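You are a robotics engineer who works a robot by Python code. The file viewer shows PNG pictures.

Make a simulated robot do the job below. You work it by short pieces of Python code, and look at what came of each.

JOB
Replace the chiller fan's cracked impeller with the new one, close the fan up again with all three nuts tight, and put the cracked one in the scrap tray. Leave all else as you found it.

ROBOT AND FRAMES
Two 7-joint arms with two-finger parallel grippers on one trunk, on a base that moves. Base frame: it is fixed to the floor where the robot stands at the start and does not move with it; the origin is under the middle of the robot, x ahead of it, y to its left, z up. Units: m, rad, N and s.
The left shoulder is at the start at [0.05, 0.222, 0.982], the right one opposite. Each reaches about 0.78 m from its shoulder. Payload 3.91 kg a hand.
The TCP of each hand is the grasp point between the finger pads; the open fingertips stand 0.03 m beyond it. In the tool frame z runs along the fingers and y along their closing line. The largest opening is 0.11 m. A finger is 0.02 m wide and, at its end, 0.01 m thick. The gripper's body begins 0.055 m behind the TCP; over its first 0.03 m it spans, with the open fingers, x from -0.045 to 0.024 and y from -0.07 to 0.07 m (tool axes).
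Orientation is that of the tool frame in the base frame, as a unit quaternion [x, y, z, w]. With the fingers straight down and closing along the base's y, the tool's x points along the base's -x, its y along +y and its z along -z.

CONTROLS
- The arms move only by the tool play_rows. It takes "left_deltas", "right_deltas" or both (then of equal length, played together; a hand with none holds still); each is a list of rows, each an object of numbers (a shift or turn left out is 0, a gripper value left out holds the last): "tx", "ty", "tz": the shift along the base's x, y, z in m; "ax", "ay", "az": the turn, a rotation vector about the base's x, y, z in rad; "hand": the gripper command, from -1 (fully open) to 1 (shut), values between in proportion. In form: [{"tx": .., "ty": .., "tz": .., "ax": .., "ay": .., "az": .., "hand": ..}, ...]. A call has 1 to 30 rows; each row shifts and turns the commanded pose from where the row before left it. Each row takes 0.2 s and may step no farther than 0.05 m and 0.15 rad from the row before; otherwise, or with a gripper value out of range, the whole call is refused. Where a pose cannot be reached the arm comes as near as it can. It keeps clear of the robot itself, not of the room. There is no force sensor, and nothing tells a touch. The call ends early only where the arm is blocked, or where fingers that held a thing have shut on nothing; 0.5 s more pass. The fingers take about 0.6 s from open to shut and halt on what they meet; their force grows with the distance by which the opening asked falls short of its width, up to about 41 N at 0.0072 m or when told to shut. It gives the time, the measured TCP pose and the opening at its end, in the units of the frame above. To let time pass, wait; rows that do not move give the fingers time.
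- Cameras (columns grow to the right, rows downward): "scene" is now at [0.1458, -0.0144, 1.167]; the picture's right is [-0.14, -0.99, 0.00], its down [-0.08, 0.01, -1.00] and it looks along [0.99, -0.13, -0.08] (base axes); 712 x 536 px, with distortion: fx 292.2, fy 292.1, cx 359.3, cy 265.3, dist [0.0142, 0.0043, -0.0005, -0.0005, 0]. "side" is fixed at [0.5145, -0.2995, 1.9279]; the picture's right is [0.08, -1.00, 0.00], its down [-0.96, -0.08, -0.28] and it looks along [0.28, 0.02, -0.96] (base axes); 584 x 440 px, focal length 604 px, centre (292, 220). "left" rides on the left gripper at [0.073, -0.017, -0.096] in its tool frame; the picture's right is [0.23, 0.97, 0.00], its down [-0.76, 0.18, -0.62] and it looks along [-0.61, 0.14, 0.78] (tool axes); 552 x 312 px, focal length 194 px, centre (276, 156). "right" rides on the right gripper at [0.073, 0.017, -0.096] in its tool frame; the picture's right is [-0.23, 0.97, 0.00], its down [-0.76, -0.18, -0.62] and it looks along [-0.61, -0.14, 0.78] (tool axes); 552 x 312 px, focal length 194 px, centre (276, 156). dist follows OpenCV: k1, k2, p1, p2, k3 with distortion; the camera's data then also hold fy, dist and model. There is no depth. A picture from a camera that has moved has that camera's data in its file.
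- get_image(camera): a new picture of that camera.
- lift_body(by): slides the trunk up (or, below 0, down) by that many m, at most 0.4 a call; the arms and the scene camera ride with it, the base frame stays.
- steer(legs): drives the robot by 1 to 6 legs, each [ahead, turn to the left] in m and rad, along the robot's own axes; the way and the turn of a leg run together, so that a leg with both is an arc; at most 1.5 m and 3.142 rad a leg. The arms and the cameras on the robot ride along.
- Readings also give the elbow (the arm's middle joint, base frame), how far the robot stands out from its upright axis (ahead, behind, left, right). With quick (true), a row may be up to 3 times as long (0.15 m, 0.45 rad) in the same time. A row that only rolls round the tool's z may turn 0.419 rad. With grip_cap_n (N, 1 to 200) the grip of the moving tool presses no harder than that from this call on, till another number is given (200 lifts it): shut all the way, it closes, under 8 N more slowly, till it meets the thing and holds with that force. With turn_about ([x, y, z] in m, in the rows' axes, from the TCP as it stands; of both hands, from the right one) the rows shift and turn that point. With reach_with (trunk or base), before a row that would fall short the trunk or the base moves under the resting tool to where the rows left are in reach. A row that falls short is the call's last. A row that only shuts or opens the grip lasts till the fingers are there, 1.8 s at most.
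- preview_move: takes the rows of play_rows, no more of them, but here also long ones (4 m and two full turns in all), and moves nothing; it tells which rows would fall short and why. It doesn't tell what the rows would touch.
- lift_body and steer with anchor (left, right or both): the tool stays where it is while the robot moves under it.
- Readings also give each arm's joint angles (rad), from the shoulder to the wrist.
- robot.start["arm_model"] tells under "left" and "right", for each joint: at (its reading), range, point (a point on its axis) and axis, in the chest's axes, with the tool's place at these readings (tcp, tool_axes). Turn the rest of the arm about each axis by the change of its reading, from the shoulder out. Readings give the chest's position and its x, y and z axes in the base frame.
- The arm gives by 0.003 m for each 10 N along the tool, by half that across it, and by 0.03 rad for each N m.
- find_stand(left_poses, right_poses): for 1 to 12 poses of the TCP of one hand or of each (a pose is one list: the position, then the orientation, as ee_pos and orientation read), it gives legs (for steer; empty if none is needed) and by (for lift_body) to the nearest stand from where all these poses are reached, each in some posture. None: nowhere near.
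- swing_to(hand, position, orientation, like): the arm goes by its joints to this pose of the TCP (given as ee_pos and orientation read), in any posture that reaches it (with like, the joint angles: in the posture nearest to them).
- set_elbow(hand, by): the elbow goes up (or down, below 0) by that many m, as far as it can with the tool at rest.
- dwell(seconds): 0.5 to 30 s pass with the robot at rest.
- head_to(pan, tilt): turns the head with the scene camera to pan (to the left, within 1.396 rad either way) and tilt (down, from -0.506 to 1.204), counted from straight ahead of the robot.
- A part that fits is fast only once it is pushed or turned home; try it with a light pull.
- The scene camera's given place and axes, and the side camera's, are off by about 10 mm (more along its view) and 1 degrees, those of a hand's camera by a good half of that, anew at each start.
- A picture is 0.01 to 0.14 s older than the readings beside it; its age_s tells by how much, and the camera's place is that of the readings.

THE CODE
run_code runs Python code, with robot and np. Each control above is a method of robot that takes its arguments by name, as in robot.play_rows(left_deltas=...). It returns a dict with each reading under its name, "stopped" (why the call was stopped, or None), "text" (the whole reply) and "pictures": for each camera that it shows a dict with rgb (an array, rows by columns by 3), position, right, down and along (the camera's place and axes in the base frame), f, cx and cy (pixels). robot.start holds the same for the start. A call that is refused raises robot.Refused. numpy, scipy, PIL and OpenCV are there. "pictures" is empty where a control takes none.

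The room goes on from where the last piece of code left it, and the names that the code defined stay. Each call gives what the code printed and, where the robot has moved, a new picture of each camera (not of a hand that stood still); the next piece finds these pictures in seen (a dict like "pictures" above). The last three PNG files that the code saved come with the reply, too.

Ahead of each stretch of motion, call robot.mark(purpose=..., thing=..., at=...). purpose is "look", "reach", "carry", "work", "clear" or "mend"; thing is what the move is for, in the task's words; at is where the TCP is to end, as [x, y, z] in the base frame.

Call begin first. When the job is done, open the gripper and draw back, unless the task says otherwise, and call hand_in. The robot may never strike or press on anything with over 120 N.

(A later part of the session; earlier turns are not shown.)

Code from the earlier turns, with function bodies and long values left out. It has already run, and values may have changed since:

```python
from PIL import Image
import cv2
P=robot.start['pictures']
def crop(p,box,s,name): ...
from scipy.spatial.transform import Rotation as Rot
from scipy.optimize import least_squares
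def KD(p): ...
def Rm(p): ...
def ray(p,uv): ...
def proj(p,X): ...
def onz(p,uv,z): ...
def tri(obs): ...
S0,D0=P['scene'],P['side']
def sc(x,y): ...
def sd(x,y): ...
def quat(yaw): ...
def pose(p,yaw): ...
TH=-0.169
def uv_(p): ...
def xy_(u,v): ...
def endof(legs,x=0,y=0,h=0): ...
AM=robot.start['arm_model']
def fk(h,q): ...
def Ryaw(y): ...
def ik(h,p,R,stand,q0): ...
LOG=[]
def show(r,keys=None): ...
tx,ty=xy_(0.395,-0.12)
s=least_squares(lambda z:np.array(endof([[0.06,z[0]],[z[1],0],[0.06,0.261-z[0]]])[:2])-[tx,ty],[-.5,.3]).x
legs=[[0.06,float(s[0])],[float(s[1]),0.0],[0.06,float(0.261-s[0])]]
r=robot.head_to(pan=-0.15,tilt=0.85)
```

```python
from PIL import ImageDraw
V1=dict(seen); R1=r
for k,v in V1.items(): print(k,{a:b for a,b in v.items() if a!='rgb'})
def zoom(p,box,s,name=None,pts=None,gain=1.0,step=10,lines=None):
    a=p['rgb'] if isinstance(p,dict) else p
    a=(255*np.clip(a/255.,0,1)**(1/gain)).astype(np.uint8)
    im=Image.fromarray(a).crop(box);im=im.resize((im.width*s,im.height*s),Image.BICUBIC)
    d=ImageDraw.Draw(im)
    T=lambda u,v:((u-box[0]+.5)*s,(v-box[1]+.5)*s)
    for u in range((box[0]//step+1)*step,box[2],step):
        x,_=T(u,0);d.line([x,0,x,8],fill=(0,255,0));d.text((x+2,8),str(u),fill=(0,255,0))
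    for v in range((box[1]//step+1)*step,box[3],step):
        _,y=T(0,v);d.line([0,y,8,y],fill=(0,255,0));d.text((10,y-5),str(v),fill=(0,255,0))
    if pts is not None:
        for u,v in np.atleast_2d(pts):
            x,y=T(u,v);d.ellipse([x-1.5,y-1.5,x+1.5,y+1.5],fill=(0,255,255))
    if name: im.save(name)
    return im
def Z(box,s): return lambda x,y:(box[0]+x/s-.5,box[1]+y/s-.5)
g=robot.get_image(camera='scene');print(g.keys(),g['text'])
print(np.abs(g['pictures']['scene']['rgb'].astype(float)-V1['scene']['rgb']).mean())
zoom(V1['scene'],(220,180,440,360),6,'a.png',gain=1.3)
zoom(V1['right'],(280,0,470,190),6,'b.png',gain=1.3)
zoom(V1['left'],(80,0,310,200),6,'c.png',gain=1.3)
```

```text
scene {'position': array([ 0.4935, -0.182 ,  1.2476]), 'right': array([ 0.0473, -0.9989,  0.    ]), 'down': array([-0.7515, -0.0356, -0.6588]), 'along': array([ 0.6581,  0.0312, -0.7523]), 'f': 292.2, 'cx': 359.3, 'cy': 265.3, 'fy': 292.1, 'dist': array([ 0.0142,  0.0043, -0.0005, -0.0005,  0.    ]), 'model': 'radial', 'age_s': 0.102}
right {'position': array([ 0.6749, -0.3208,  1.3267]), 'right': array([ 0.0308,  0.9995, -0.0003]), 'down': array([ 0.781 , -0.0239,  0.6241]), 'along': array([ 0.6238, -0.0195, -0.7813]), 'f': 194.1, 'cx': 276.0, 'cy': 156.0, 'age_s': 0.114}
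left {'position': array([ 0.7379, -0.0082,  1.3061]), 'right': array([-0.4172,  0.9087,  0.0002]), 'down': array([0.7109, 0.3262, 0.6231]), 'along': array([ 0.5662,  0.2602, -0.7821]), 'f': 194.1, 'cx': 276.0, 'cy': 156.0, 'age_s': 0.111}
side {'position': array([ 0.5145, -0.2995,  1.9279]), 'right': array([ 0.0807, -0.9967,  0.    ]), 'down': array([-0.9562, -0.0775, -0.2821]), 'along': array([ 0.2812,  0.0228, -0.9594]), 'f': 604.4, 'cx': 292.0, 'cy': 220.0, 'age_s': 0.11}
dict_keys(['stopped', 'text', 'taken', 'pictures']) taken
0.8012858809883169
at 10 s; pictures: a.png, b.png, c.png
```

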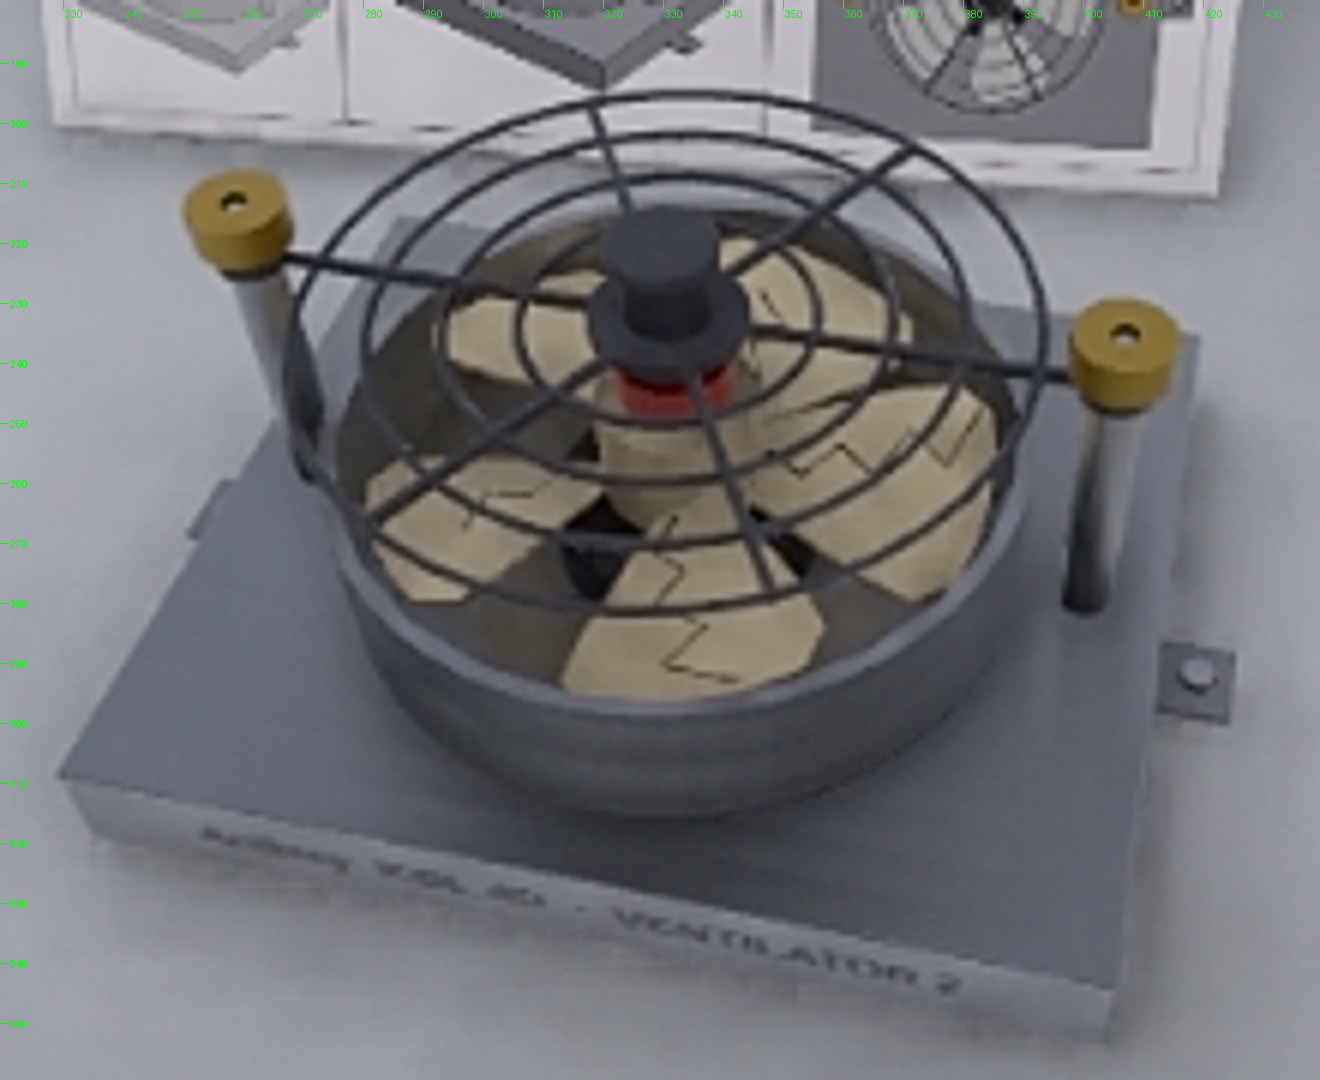

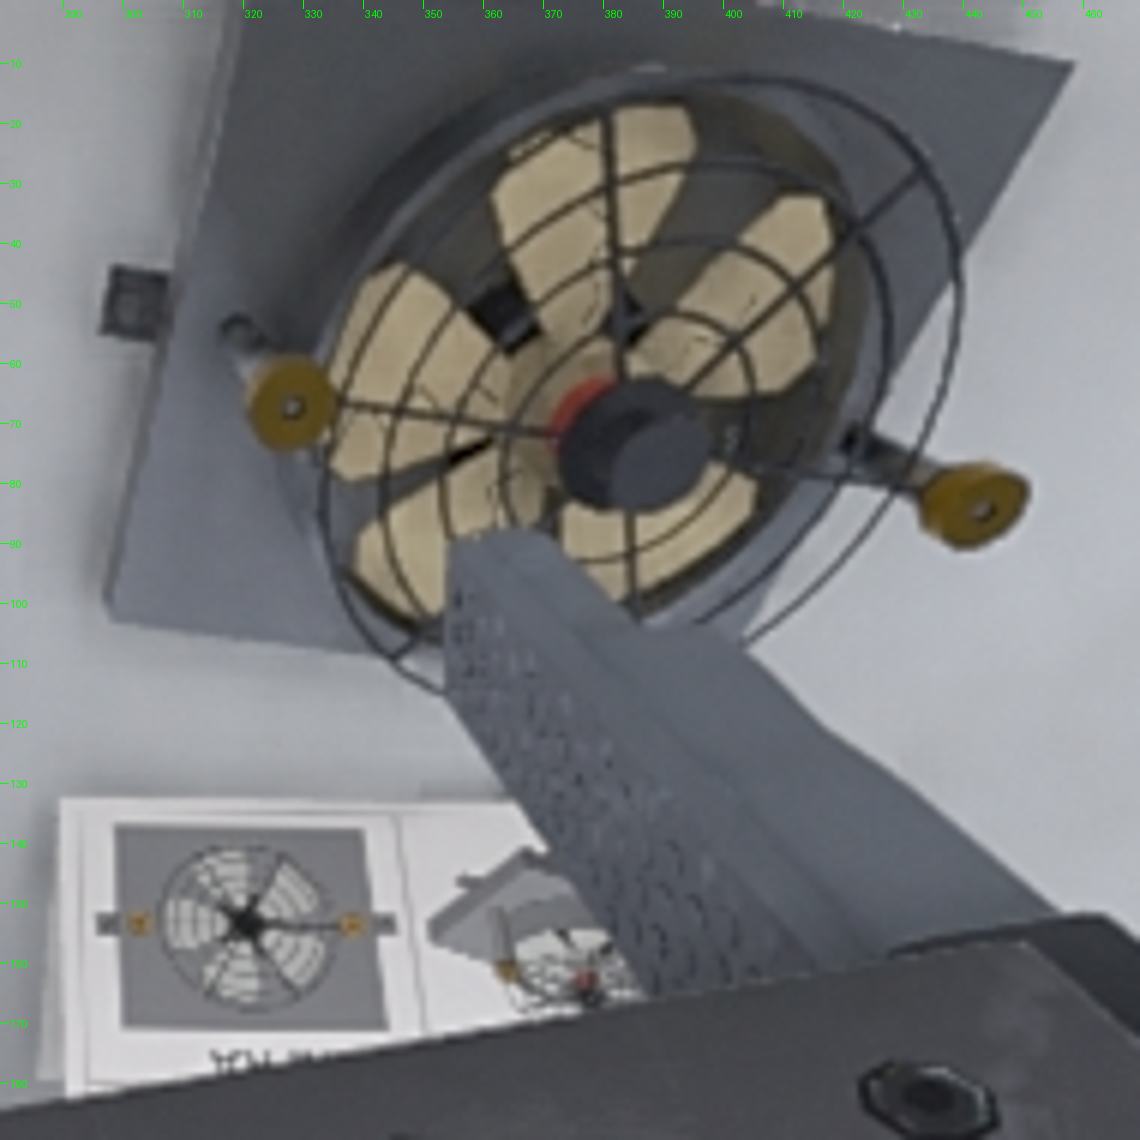

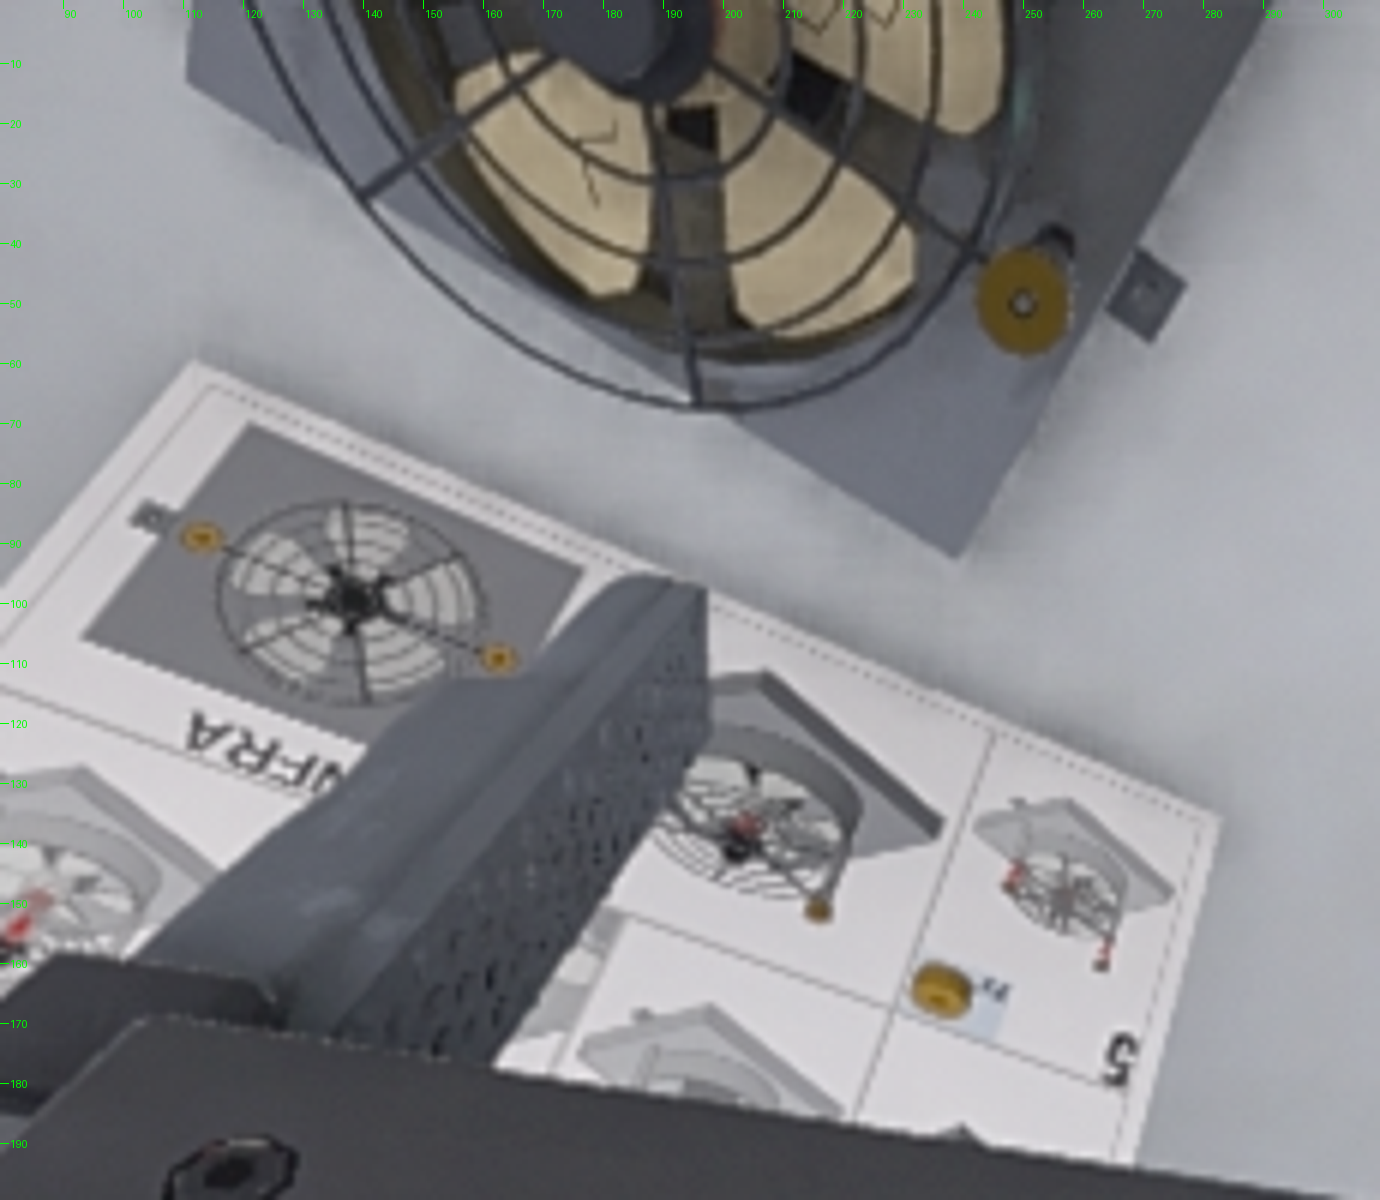

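```python
zoom(V1['scene'],(200,20,570,230),4,'a.png',gain=1.0)
zoom(V1['right'],(150,70,390,220),6,'b.png',gain=1.5)
zoom(V1['left'],(160,80,400,230),6,'c.png',gain=1.5)
```

```text
at 10 s; pictures: a.png, b.png, c.png
```

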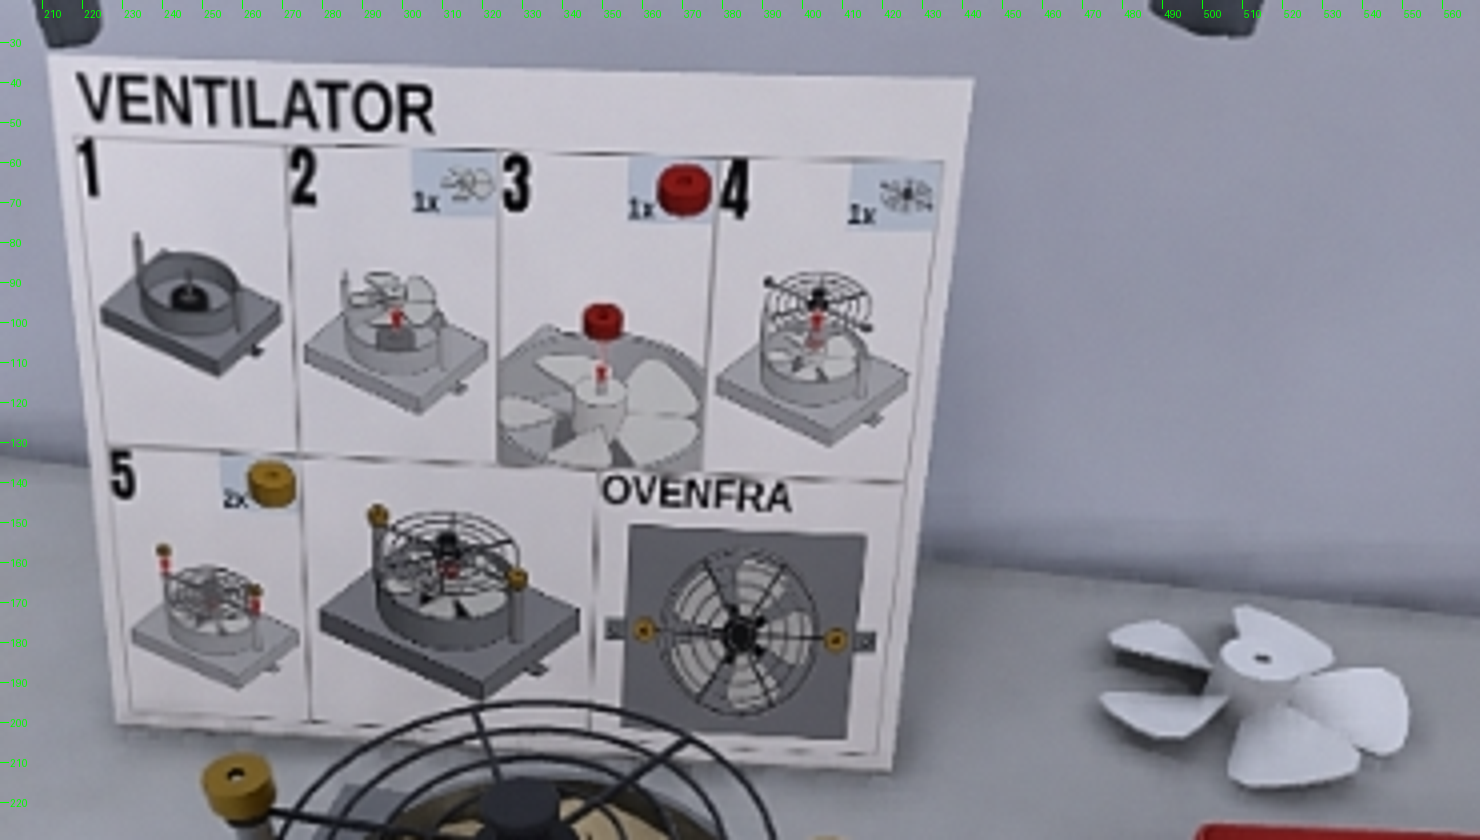

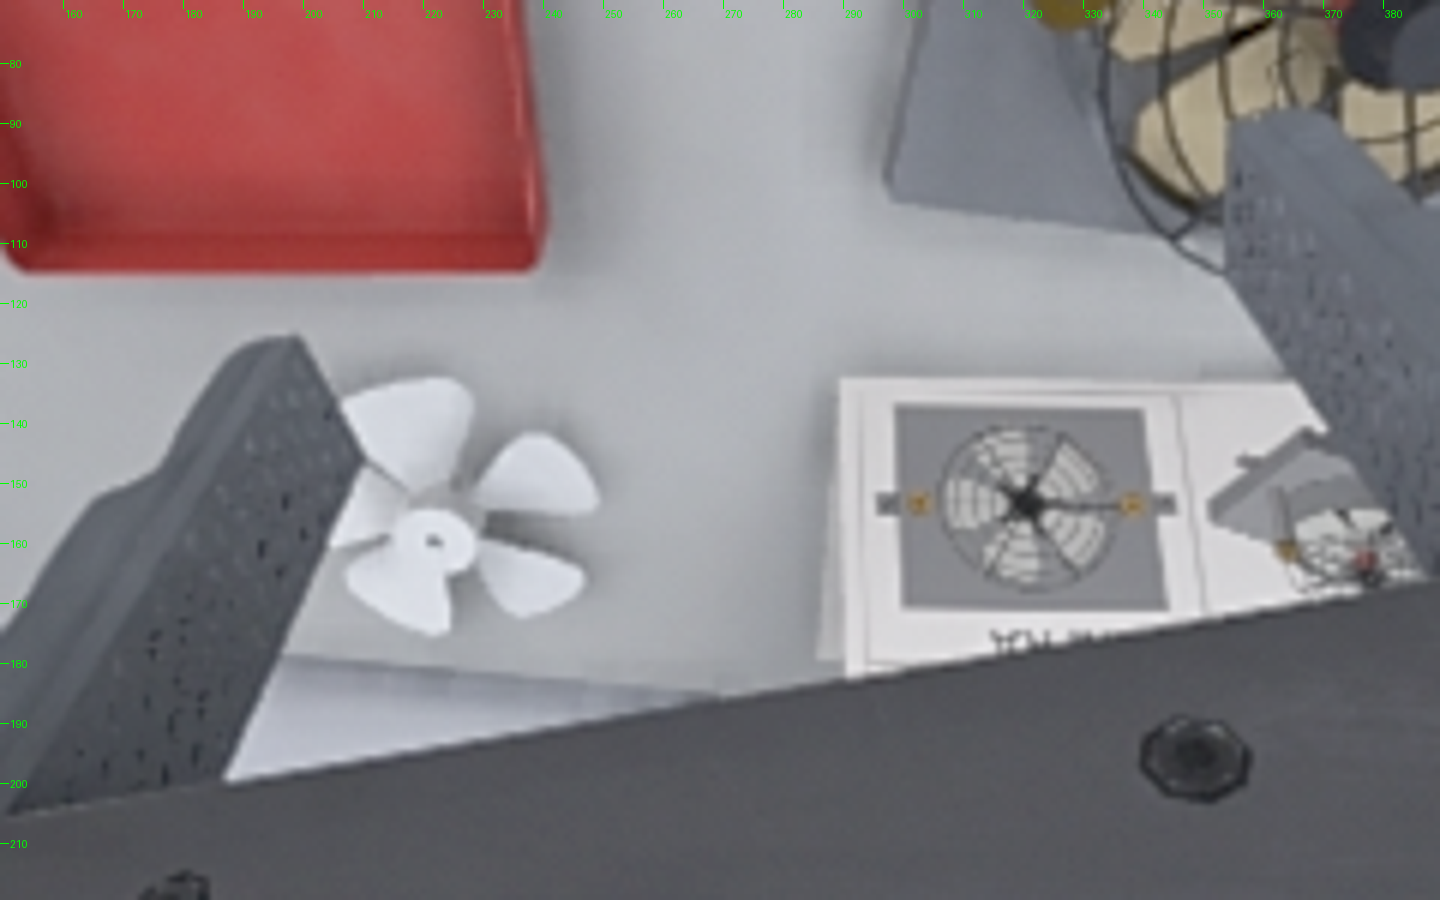

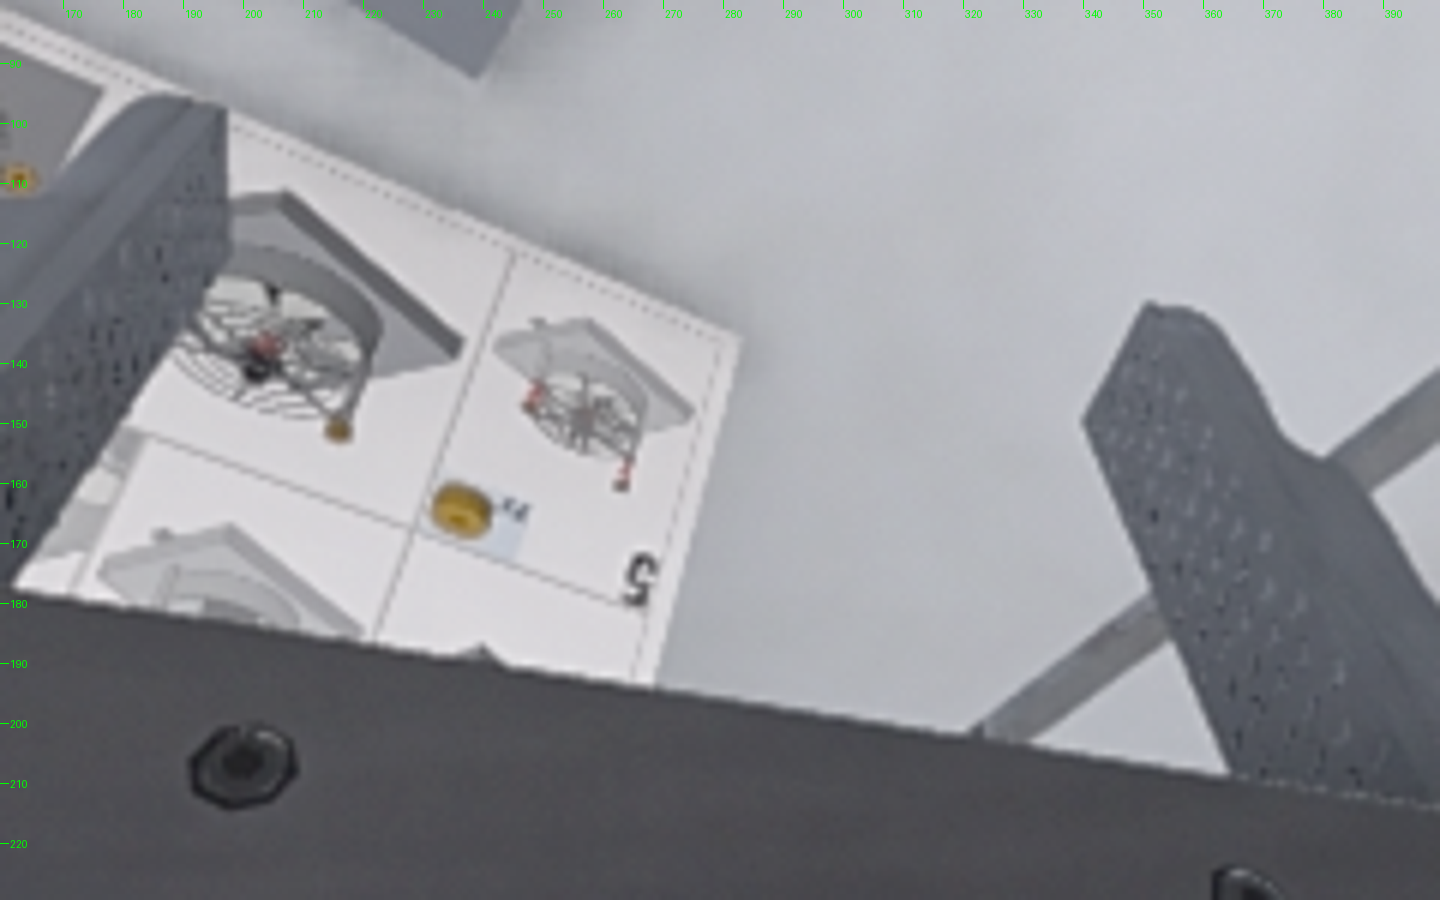

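```python
VIEWS={};OBS=[]
def addview(name,cam,p,r=None): VIEWS[name]=dict(cam=cam,p=p,r=r)
def add(view,z,**pts):
    for k,v in pts.items(): OBS.append((view,k,np.array(z(*v) if z else v,float)))
TOBS=[] # (cam, fn(params)->tool point, uv)
R0=robot.start
addview('S0','scene',S0,R0);addview('D0','side',D0,R0);addview('S1','scene',V1['scene'],R1);addview('R1','right',V1['right'],R1);addview('L1','left',V1['left'],R1)
add('S0',sc,nutL=(383,487),nutR=(947,493),knob=(662,471),FL=(270,862),FR=(1066,872),cBL=(72,640),cTL=(118,87),cTR=(861,84),FLb=(270,945),FRb=(1064,960))
add('S0',Z((420,300),6),new=(270,147))
add('D0',sd,nutL=(190,358),nutR=(934,547),knob=(558,445),FL=(80,775),FR=(922,997),BL=(312,114),BR=(1110,316))
add('D0',Z((350,70),5),new=(335,234))
add('D0',Z((70,0),5),cBL=(126,611),cBR=(1193,746),oL=(852,565),oR=(1112,597),gTL=(827,445),gTR=(1149,486),gBR=(1131,708),gBL=(826,668))
add('S1',Z((220,180),6),nutL=(234,202),nutR=(1125,334),knob=(661,243),FL=(59,773),FR=(1114,990),BR=(1200,336),BL=(397,215),FLb=(95,836),FRb=(1107,1040))
add('S1',Z((200,20),4),cTL=(48,55),cTR=(975,79),cBL=(116,724),cBR=(892,772),oL=(644,630),oR=(836,639),gTL=(629,524),gTR=(867,535),gBR=(846,739),new=(1263,658))
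add('R1',Z((280,0),6),nutL=(982,510),nutR=(292,407),knob=(661,462),FL=(1075,62),BR=(112,620),cBR=(60,798),oL=(352,924),oR=(140,923),gBR=(114,824),gBL=(364,829),gTR=(121,1028),gTL=(390,1031))
add('R1',Z((150,70),6),new=(434,541))
add('L1',Z((80,0),6),nutL=(1023,303),BL=(957,560),BR=(186,82),cBR=(192,360),cBL=(1223,818),oR=(202,537),oL=(499,658),gBR=(249,421),gBL=(586,571),gTR=(80,637))
# tool-fixed points: (cam,kind,sx,sy,width,uv)
zr=Z((150,70),6);zl=Z((160,80),6)
TOBS=[('right','tip',1,-1,.11,zr(298,334)),('right','tip',-1,-1,.11,zr(366,460)),('right','tip',1,1,.11,zr(1230,120)),('right','tip',-1,1,.11,zr(1224,275)),
('left','tip',1,-1,.11,zl(227,108)),('left','tip',-1,-1,.11,zl(231,258)),('left','tip',1,1,.11,zl(1148,301)),('left','tip',-1,1,.11,zl(1082,421)),
('right','s1',0,1,0,zr(1196,756)),('left','s1',0,-1,0,zl(242,764))]
def toolcam(p,r,h):
    Rt=Rot.from_quat(r[h+'_orientation']).as_matrix()
    return Rt.T@(p['position']-np.array(r[h+'_ee_pos'])),Rt.T@Rm(p)
for h in ['left','right']:
    for p,rr in [(P[h],R0),(V1[h],R1)]: print(h,*toolcam(p,rr,h))
zoom(S0,(100,330,280,390),8,'a.png',gain=1.6)
zoom(S0,(460,340,650,410),7,'b.png',gain=1.6)
im=Image.new('RGB',(1400,800));im.paste(zoom(V1['left'],(100,160,450,260),4,gain=1.8),(0,0));im.paste(zoom(V1['right'],(100,160,450,260),4,gain=1.8),(0,400));im.save('c.png')
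```

```text
left [ 0.0723 -0.0178 -0.0955] [[ 0.2256 -0.7631 -0.6056]
 [ 0.9743  0.1773  0.1395]
 [ 0.0009 -0.6215  0.7834]]
left [ 0.073  -0.0162 -0.0946] [[ 0.23   -0.7625 -0.6048]
 [ 0.9731  0.1796  0.1437]
 [-0.0009 -0.6216  0.7833]]
right [ 0.0721  0.018  -0.097 ] [[-0.2287 -0.7624 -0.6055]
 [ 0.9735 -0.1791 -0.1421]
 [-0.0001 -0.6219  0.7831]]
right [ 0.0722  0.0176 -0.0974] [[-0.2271 -0.761  -0.6077]
 [ 0.9738 -0.1773 -0.142 ]
 [ 0.0003 -0.6241  0.7813]]
at 10 s; pictures: a.png, b.png, c.png
```

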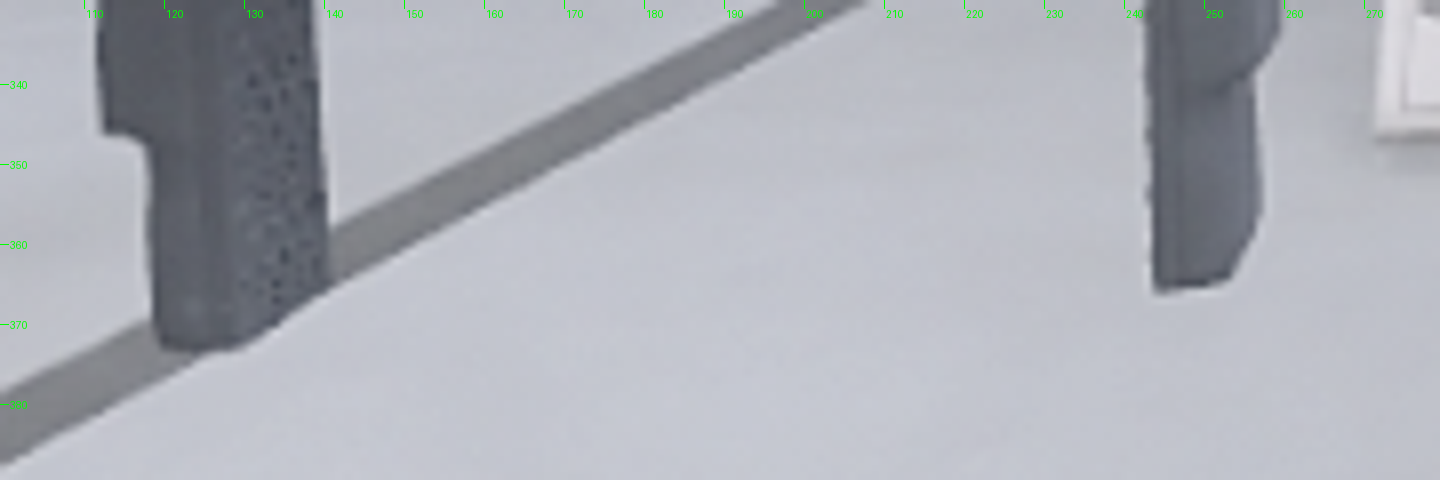

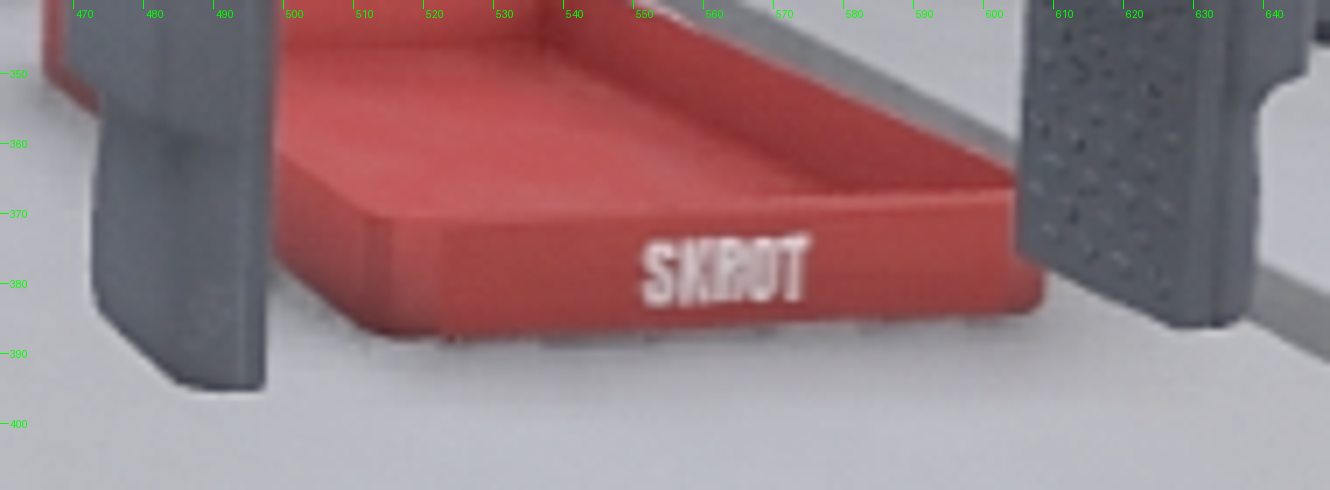

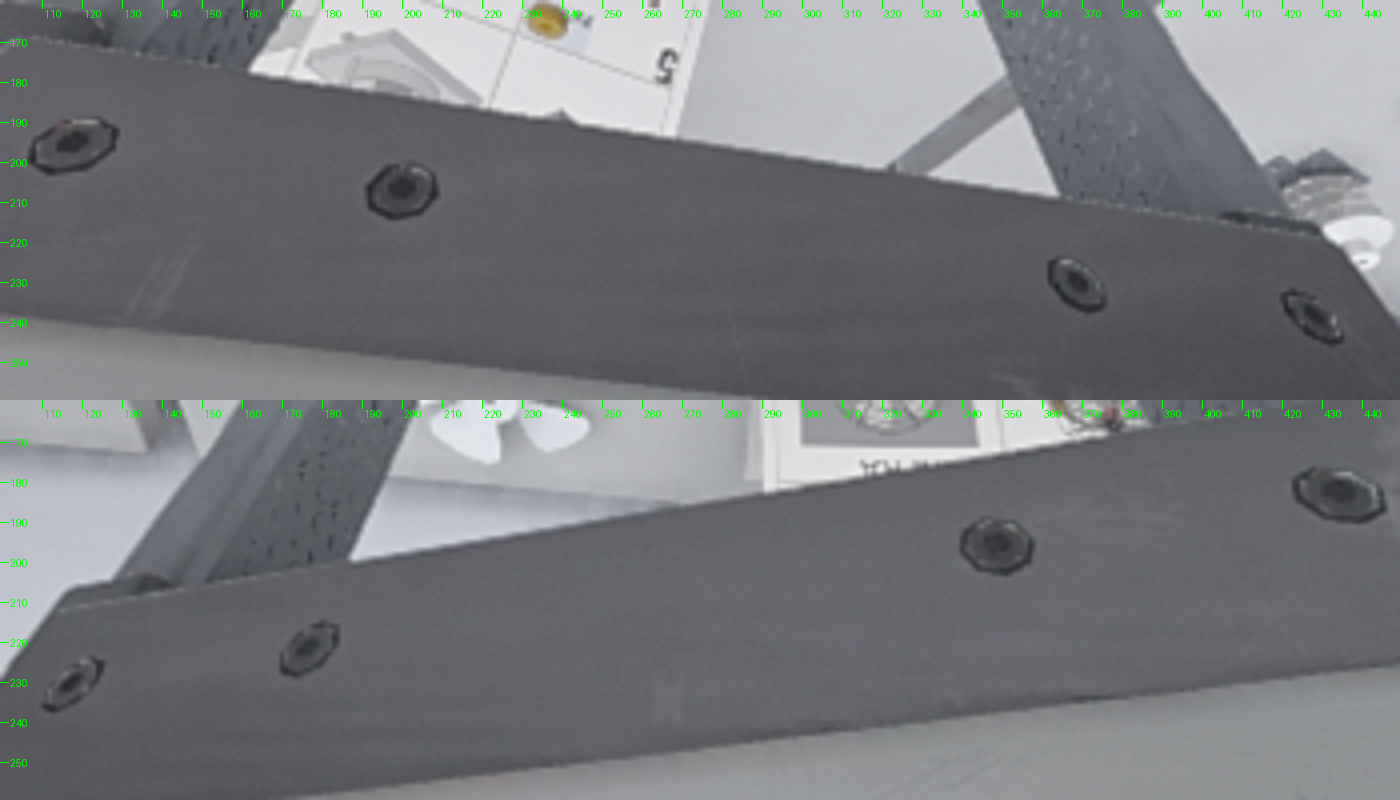

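```python
TOBS=TOBS[:8]
z1=Z((100,160),4);z2=lambda x,y:z1(x,y-400)
TOBS+=[('left','s2',0,-1,0,z1(73,142)),('left','s1',0,-1,0,z1(402,188)),('left','s1',0,1,0,z1(1078,283)),('left','s2',0,1,0,z1(1314,315)),
('right','s2',0,-1,0,z2(72,684)),('right','s1',0,-1,0,z2(309,647)),('right','s1',0,1,0,z2(997,544)),('right','s2',0,1,0,z2(1340,492))]
za=Z((100,330),8);zb=Z((460,340),7)
FOBS=[('S0','left',1,1,za(238,349)),('S0','left',-1,1,za(331,287)),('S0','left',1,-1,za(1154,293)),('S0','right',1,1,zb(265,390)),('S0','right',1,-1,zb(1175,328)),('S0','right',-1,-1,zb(1015,255))]
def orth(M): u,_,v=np.linalg.svd(M);return u@v
NOM={'left':(np.array([.0725,-.017,-.096]),orth(np.array([[.2278,-.7622,-.606],[.9737,.1783,.1418],[0,-.6223,.7828]]))),
'right':(np.array([.0725,.017,-.096]),orth(np.array([[-.2278,-.7622,-.606],[.9737,-.1783,-.1418],[0,-.6223,.7828]])))}
def pj(p,o,R,X):
    c=(np.atleast_2d(X)-o)@R;x=c[:,0]/c[:,2];y=c[:,1]/c[:,2]
    if 'dist' in p:
        k1,k2,p1,p2,_=p['dist'];r2=x*x+y*y;k=1+k1*r2+k2*r2*r2
        x,y=x*k+2*p1*x*y+p2*(r2+2*x*x),y*k+p1*(r2+2*y*y)+2*p2*x*y
    return np.c_[p['f']*x+p['cx']-.5,p.get('fy',p['f'])*y+p['cy']-.5].squeeze()
def rv(v): return cv2.Rodrigues(np.array(v,float))[0]
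def appl(o,R,e): return o+R@e[:3],R@rv(e[3:])
CAL={};PT={}
def BA(verbose=True):
    global CAL,PT,GP,VE
    names=sorted({k for _,k,_ in OBS if sum(1 for o in OBS if o[1]==k)>1});vn=list(VIEWS);cams=['scene','side','left','right']
    X0=[PT[n] if n in PT else tri([(VIEWS[v]['p'],uv) for v,k,uv in OBS if k==n])[0] for n in names]
    g0=np.array([.01,.03,0,.02,-.06,.03,.055])
    x0=np.r_[np.concatenate([CAL.get(c,np.zeros(6)) for c in cams]),g0,np.zeros(6*len(vn)),np.ravel(X0)]
    base={v:(np.array(VIEWS[v]['p']['position']),orth(Rm(VIEWS[v]['p']))) for v in vn}
    def un(x):
        return dict(zip(cams,x[:24].reshape(4,6))),x[24:31],dict(zip(vn,x[31:31+6*len(vn)].reshape(-1,6))),dict(zip(names,x[31+6*len(vn):].reshape(-1,3)))
    def f(x,rep=False):
        C,g,E,X=un(x);res=[];lab=[]
        W={v:appl(*appl(*base[v],E[v]),C[VIEWS[v]['cam']]) for v in vn}
        for v,k,uv in OBS:
            if k in X: res.append((pj(VIEWS[v]['p'],*W[v],X[k])-uv)/.4);lab.append((v,k))
        for h,kind,sx,sy,w,uv in TOBS:
            T=[sx*g[0],sy*(w/2+g[2]),g[1]] if kind=='tip' else [g[3],sy*g[5 if kind=='s1' else 6],g[4]]
            res.append((pj(P[h],*appl(*NOM[h],C[h]),T)-uv)/.5);lab.append((h,kind,sx,sy))
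        for v,h,sx,sy,uv in FOBS:
            r=VIEWS[v]['r'];T=np.array(r[h+'_ee_pos'])+Rot.from_quat(r[h+'_orientation']).apply([sx*g[0],sy*(r[h+'_width']/2+g[2]),g[1]])
            res.append((pj(VIEWS[v]['p'],*W[v],T)-uv)/.8);lab.append((v,h,sx,sy))
        if rep:
            for l,e in zip(lab,res):
                if np.abs(e).max()>2: print('res',l,e)
            print('rms',np.sqrt(np.mean(np.square(res))))
        for c in cams: res.append(C[c]/(np.r_[[.01]*3,[.017]*3]*(1 if c in('scene','side') else .55)))
        res.append((g-g0)/[.001,.0005,.0005,.01,.01,.01,.01])
        for v in vn: res.append(E[v]/np.r_[[.0005]*3,[.001]*3])
        for a,b in [('nutL','nutR'),('FL','FR'),('FL','BL'),('FL','BR'),('cBL','cBR'),('cTL','cTR')]: res.append([(X[a][2]-X[b][2])/.0003])
        return np.concatenate(res)
    s=least_squares(f,x0,x_scale=.001,loss='soft_l1',f_scale=2)
    CAL,GP,VE,PT=un(s.x);f(s.x,True)
    sd_=un(np.sqrt(np.diag(np.linalg.inv(s.jac.T@s.jac))))
    if verbose:
        for c in cams: print(c,CAL[c],sd_[0][c])
        print(GP)
        for n in names: print(n,PT[n],sd_[3][n])
BA()
```

```text
rms 0.40993742744088807
scene [ 0.0001  0.0118 -0.0046  0.0005 -0.0028  0.0022] [0.0008 0.0009 0.0007 0.0026 0.0017 0.0014]
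side [-0.0024 -0.0047 -0.007  -0.0032 -0.0002 -0.0027] [0.0037 0.0047 0.0024 0.0047 0.0036 0.0021]
left [ 0.0021  0.0023  0.002   0.0039 -0.0131  0.0012] [0.0003 0.0006 0.0009 0.0038 0.0021 0.0016]
right [ 0.0001  0.0054  0.0036  0.001  -0.0014  0.0069] [0.0003 0.0005 0.0009 0.0034 0.0021 0.0015]
[ 0.0096  0.03    0.0006  0.023  -0.0633  0.0251  0.0457]
BL [ 0.9215 -0.0184  0.8784] [0.0016 0.0008 0.0013]
BR [ 0.8766 -0.2725  0.8783] [0.0014 0.0008 0.0013]
FL [0.7069 0.0194 0.8783] [0.0011 0.0007 0.0013]
FLb [0.7067 0.0195 0.8496] [0.0014 0.0008 0.0015]
FR [ 0.6621 -0.2354  0.8784] [0.0011 0.0006 0.0013]
FRb [ 0.6638 -0.2367  0.8484] [0.0013 0.0007 0.0016]
cBL [0.9966 0.1287 0.8536] [0.002  0.0012 0.0019]
cBR [ 0.9748 -0.2915  0.8537] [0.0018 0.0009 0.0019]
cTL [1.146  0.1199 1.1142] [0.0052 0.0021 0.0019]
cTR [ 1.1217 -0.2989  1.1143] [0.0055 0.0015 0.0019]
gBL [ 0.9892 -0.1485  0.8679] [0.0019 0.0008 0.0026]
gBR [ 0.9826 -0.2663  0.8672] [0.0019 0.0009 0.0021]
gTL [ 1.0386 -0.1511  0.9532] [0.0021 0.0008 0.0021]
gTR [ 1.0321 -0.2686  0.9531] [0.0018 0.0009 0.0018]
knob [ 0.7908 -0.1268  0.9809] [0.001  0.0006 0.0013]
new [ 1.0482 -0.4936  0.8786] [0.0024 0.0015 0.0024]
nutL [ 0.8103 -0.0204  0.9731] [0.001  0.0006 0.0012]
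nutR [ 0.7733 -0.2328  0.9731] [0.001  0.0006 0.0012]
oL [ 1.0129 -0.1599  0.9097] [0.0019 0.0008 0.002 ]
oR [ 1.0078 -0.2572  0.9102] [0.0018 0.0008 0.0019]
at 10 s; pictures: none, as the robot has not moved
```

```python
def cal(p,cam,e=None):
    o,R=np.array(p['position']),orth(Rm(p))
    if e is not None: o,R=appl(o,R,e)
    o,R=appl(o,R,CAL[cam]);q=dict(p);q.update(position=o,right=R[:,0],down=R[:,1],along=R[:,2],cx=p['cx']-.5,cy=p['cy']-.5);return q
def cv_(v): return cal(VIEWS[v]['p'],VIEWS[v]['cam'],VE[v])
def circ(c,r,z,n=24): a=np.linspace(0,2*np.pi,n,endpoint=False);return np.c_[c[0]+r*np.cos(a),c[1]+r*np.sin(a),np.full(n,z)]
def tile(ims,name,cols=2):
    w=max(i.width for i in ims);h=max(i.height for i in ims);rows=-(-len(ims)//cols)
    im=Image.new('RGB',(w*cols,h*rows))
    for k,i in enumerate(ims): im.paste(i,(k%cols*w,k//cols*h))
    im.save(name)
def around(p,X,half,s,pts=None,gain=1.3):
    u,v=np.round(proj(p,X)).astype(int)
    return zoom(p,(u-half,v-half,u+half,v+half),s,pts=None if pts is None else proj(p,pts),gain=gain,step=5 if s>=10 else 10)
ims=[]
for v in ['S0','S1']:
    for n in ['nutL','knob','nutR']:
        c=PT[n]
        pts=np.r_[circ(c,.0125,.9731),circ(c,.0125,.9591)] if n!='knob' else np.r_[circ(c,.013,.981),circ(c,.019,.959)]
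        ims.append(around(cv_(v),c-[0,0,.012],20,12,pts))
tile(ims,'a.png',3)
```

```text
at 10 s; pictures: a.png
```

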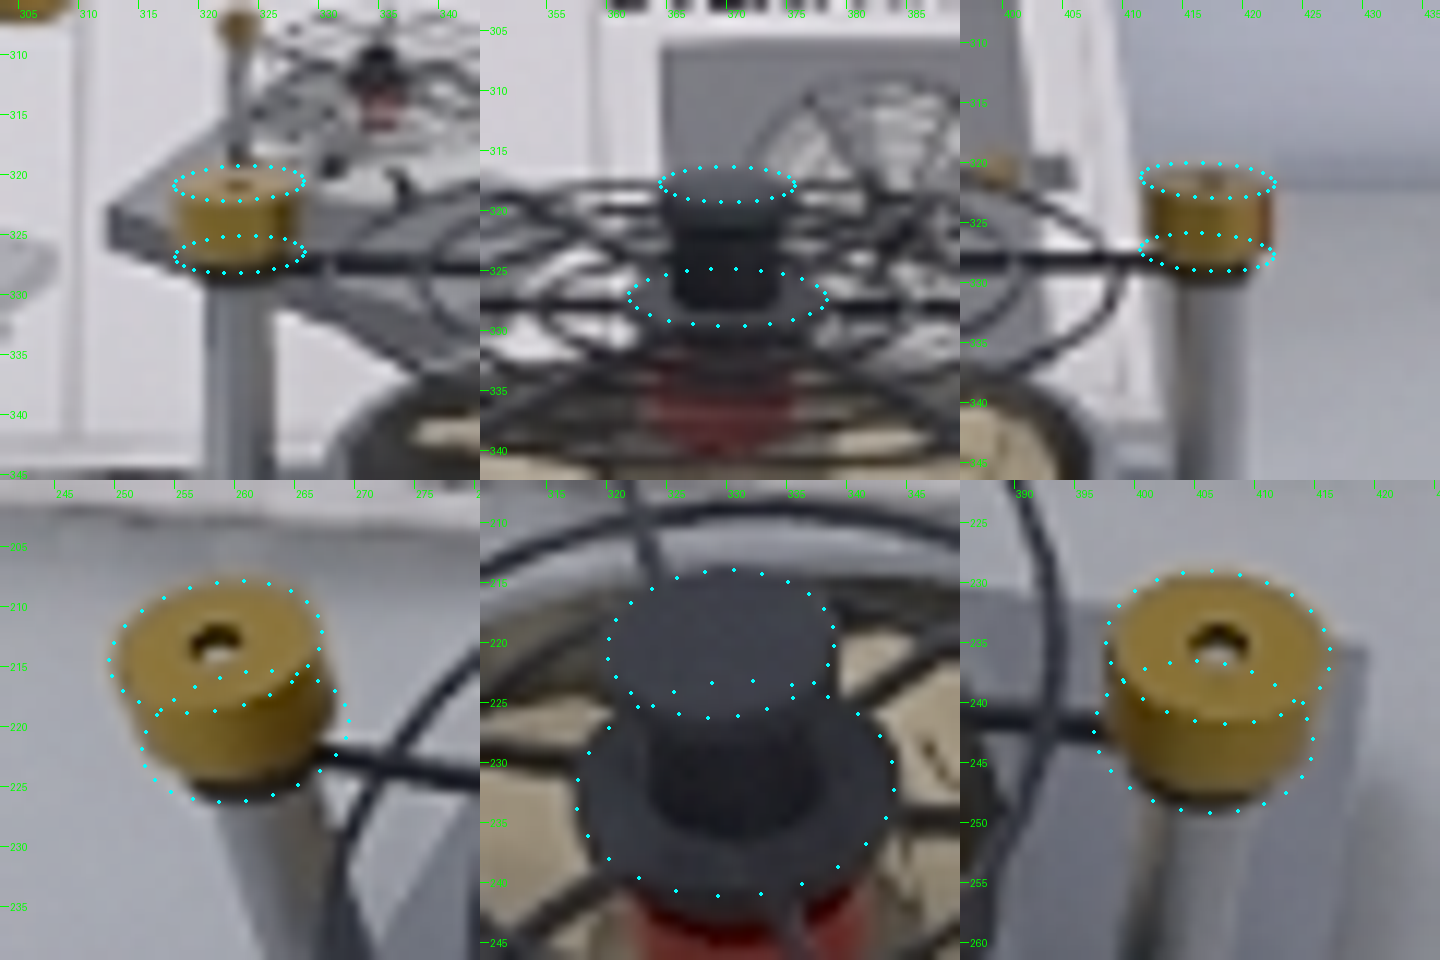

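```python
def hv(w): return float(np.clip(1-2*w/.11,-1,1))
def pose_r(r,h): return np.array(r[h+'_ee_pos']),Rot.from_quat(r[h+'_orientation']).as_matrix()
def pose_c(p,h):
    R=orth(Rm(p))@NOM[h][1].T;return np.array(p['position'])-R@NOM[h][0],R
def yaw_of(R): return np.arctan2(-R[0,1],R[1,1])
CMD={}
for h in ['left','right']:
    a,Ra=pose_r(R1,h);b,Rb=pose_c(V1[h],h);CMD[h]=np.r_[(a+b)/2,(yaw_of(Ra)+yaw_of(Rb))/2]
print(CMD)
LAST=R1
def rows_for(h,wps,w=None,vmax=.035,amax=.14,n=None,wat=0.0,smooth=0):
    """wps: list of [x,y,z,yaw]; eased polyline"""
    Pn=np.array([CMD[h]]+[np.array(x,float) for x in wps])
    d=np.diff(Pn,axis=0);c=np.maximum(np.linalg.norm(d[:,:3],axis=1)/vmax,np.abs(d[:,3])/amax)+1e-9
    T=np.r_[0,np.cumsum(c)];N=n or int(np.ceil(T[-1]+1.2))
    v=np.ones(N)
    if N>=3: v[0]=.5;v[-1]=.35
    t=np.r_[0,np.cumsum(v)]/v.sum()*T[-1]
    Q=np.array([np.interp(t,T,Pn[:,i]) for i in range(4)]).T
    for _ in range(smooth): Q[1:-1]=(Q[:-2]+2*Q[1:-1]+Q[2:])/4
    rows=[dict(tx=float(e[0]),ty=float(e[1]),tz=float(e[2]),az=float(e[3])) for e in np.diff(Q,axis=0)]
    if w is not None: rows[min(int(wat*N),N-1)]['hand']=hv(w)
    return rows
def rep(r,h):
    a,Ra=pose_r(r,h);e=Rot.from_matrix(Ra@Ryaw(CMD[h][3]).T).as_rotvec()
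    s=f"t={r['time']} {h} cmd {CMD[h]} read-cmd mm {np.round((a-CMD[h][:3])*1e3,1)} rot {np.round(e,3)} w {r[h+'_width']} q7 {r[h+'_joint angles'][6]}"
    if h in r['pictures']:
        b,Rb=pose_c(r['pictures'][h],h);s+=f" | cam {np.round((b-CMD[h][:3])*1e3,1)} {np.round(Rot.from_matrix(Rb@Ryaw(CMD[h][3]).T).as_rotvec(),4)}"
    print(s)
def play(left=None,right=None,**kw):
    global LAST
    a={}
    if left: a['left_deltas']=left
    if right: a['right_deltas']=right
    r=robot.play_rows(**a,**kw);LAST=r
    for h,rows in [('left',left),('right',right)]:
        if rows:
            CMD[h]=CMD[h]+np.array([[x.get(k,0) for k in('tx','ty','tz','az')] for x in rows]).sum(0)
            if h not in r['pictures']: r['pictures'][h]=robot.get_image(camera=h)['pictures'][h]
            rep(r,h)
    LOG.append((r,{k:v.copy() for k,v in CMD.items()}))
    if r['stopped']: print(r['text']);raise RuntimeError(r['stopped'])
    return r
def go(h,wps,kw={},**k): return play(**{h:rows_for(h,wps,**k)},**kw)
def grip(h,w,**kw): return play(**{h:[dict(hand=hv(w))]},**kw)
def mark(p,t,at): robot.mark(purpose=p,thing=t,at=[round(float(x),4) for x in at[:3]])
def pic(c,n=1):
    ps=[robot.get_image(camera=c)['pictures'][c] for _ in range(n)];p=dict(ps[-1]);p['rgb']=np.mean([q['rgb'] for q in ps],0).round().astype(np.uint8);return p
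NL=PT['nutL'].copy()
mark('reach','left brass guard nut',[*NL[:2],.9935])
r=go('left',[[*NL[:2],1.022,-0.62]],w=.044)
print(r['text'])
```

```text
{'left': array([0.8061, 0.0225, 1.2109, 0.1995]), 'right': array([ 0.7493, -0.3235,  1.2301,  0.1987])}
t=12.1 left cmd [ 0.8103 -0.0204  1.022  -0.62  ] read-cmd mm [-1.8  0.3  0.9] rot [ 0.001  0.004 -0.   ] w 0.0444 q7 -2.862 | cam [-0.6 -0.   0.9] [ 0.0004 -0.0009 -0.0014]
time: 12.1
left_ee_pos: [0.8085, -0.0201, 1.0229]
left_orientation: [0.305, 0.952, 0.0, -0.002]
left_width: 0.0444
left_joint angles: [1.813, 0.438, -1.676, 1.548, -1.349, 1.578, -2.862]
left_elbow: [0.6158, 0.1955, 1.2082]
right_ee_pos: [0.7492, -0.3238, 1.2292]
right_orientation: [-0.099, 0.995, 0.0, 0.0]
right_width: 0.1103
right_joint angles: [2.271, 0.803, -1.51, 1.74, -0.948, 2.011, -2.044]
right_elbow: [0.6674, -0.565, 1.2859]
left joints allow a turn about the tool's z of: [0.175, -6.283]
trunk travel left (down, up): [-0.384, 0.099]
robot x, y, heading: [0.3648, -0.1953, 0.201]
stands out: [0.526, 0.293, 0.393, 0.486]
chest position: [0.3655, -0.1941, 1.1423]
chest axes: [[0.9803, 0.1974, 0.0], [-0.1974, 0.9803, 0.0], [0.0, 0.0, 1.0]]
head pan, tilt: [-0.152, 0.852]
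at 12 s; pictures: scene, left, side
```

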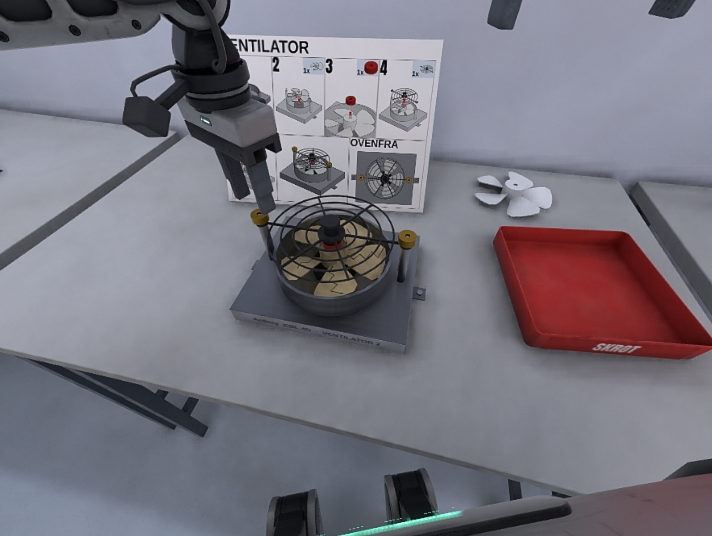

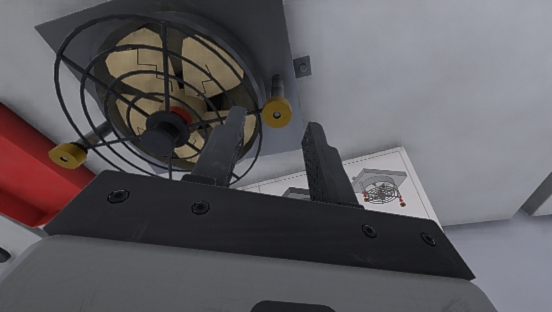

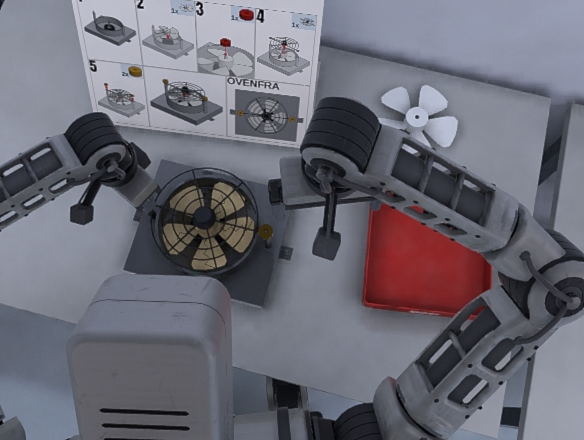

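```python
L2=pic('left',4);S2=pic('scene',4);R2=r
q=cal(L2,'left')
def tips(h,w,pose=None):
    p,R=pose if pose is not None else (CMD[h][:3],Ryaw(CMD[h][3]))
    return np.array([p+R@[sx*GP[0],sy*(w/2+GP[2]),.03] for sx in(1,-1) for sy in(1,-1)])
pc=pose_c(L2,'left')
pts=np.r_[circ(NL,.012,.9731),circ(NL,.012,.9611),list(PT.values()),tips('left',.0444,pc)]
zoom(q,(220,50,340,160),10,'a.png',proj(q,pts),1.4)
zoom(q,(20,0,240,190),6,'b.png',proj(q,pts),1.4)
q=cal(S2,'scene');zoom(q,(215,160,305,240),12,'c.png',proj(q,pts),1.4)
```

```text
at 12 s; pictures: a.png, b.png, c.png
```

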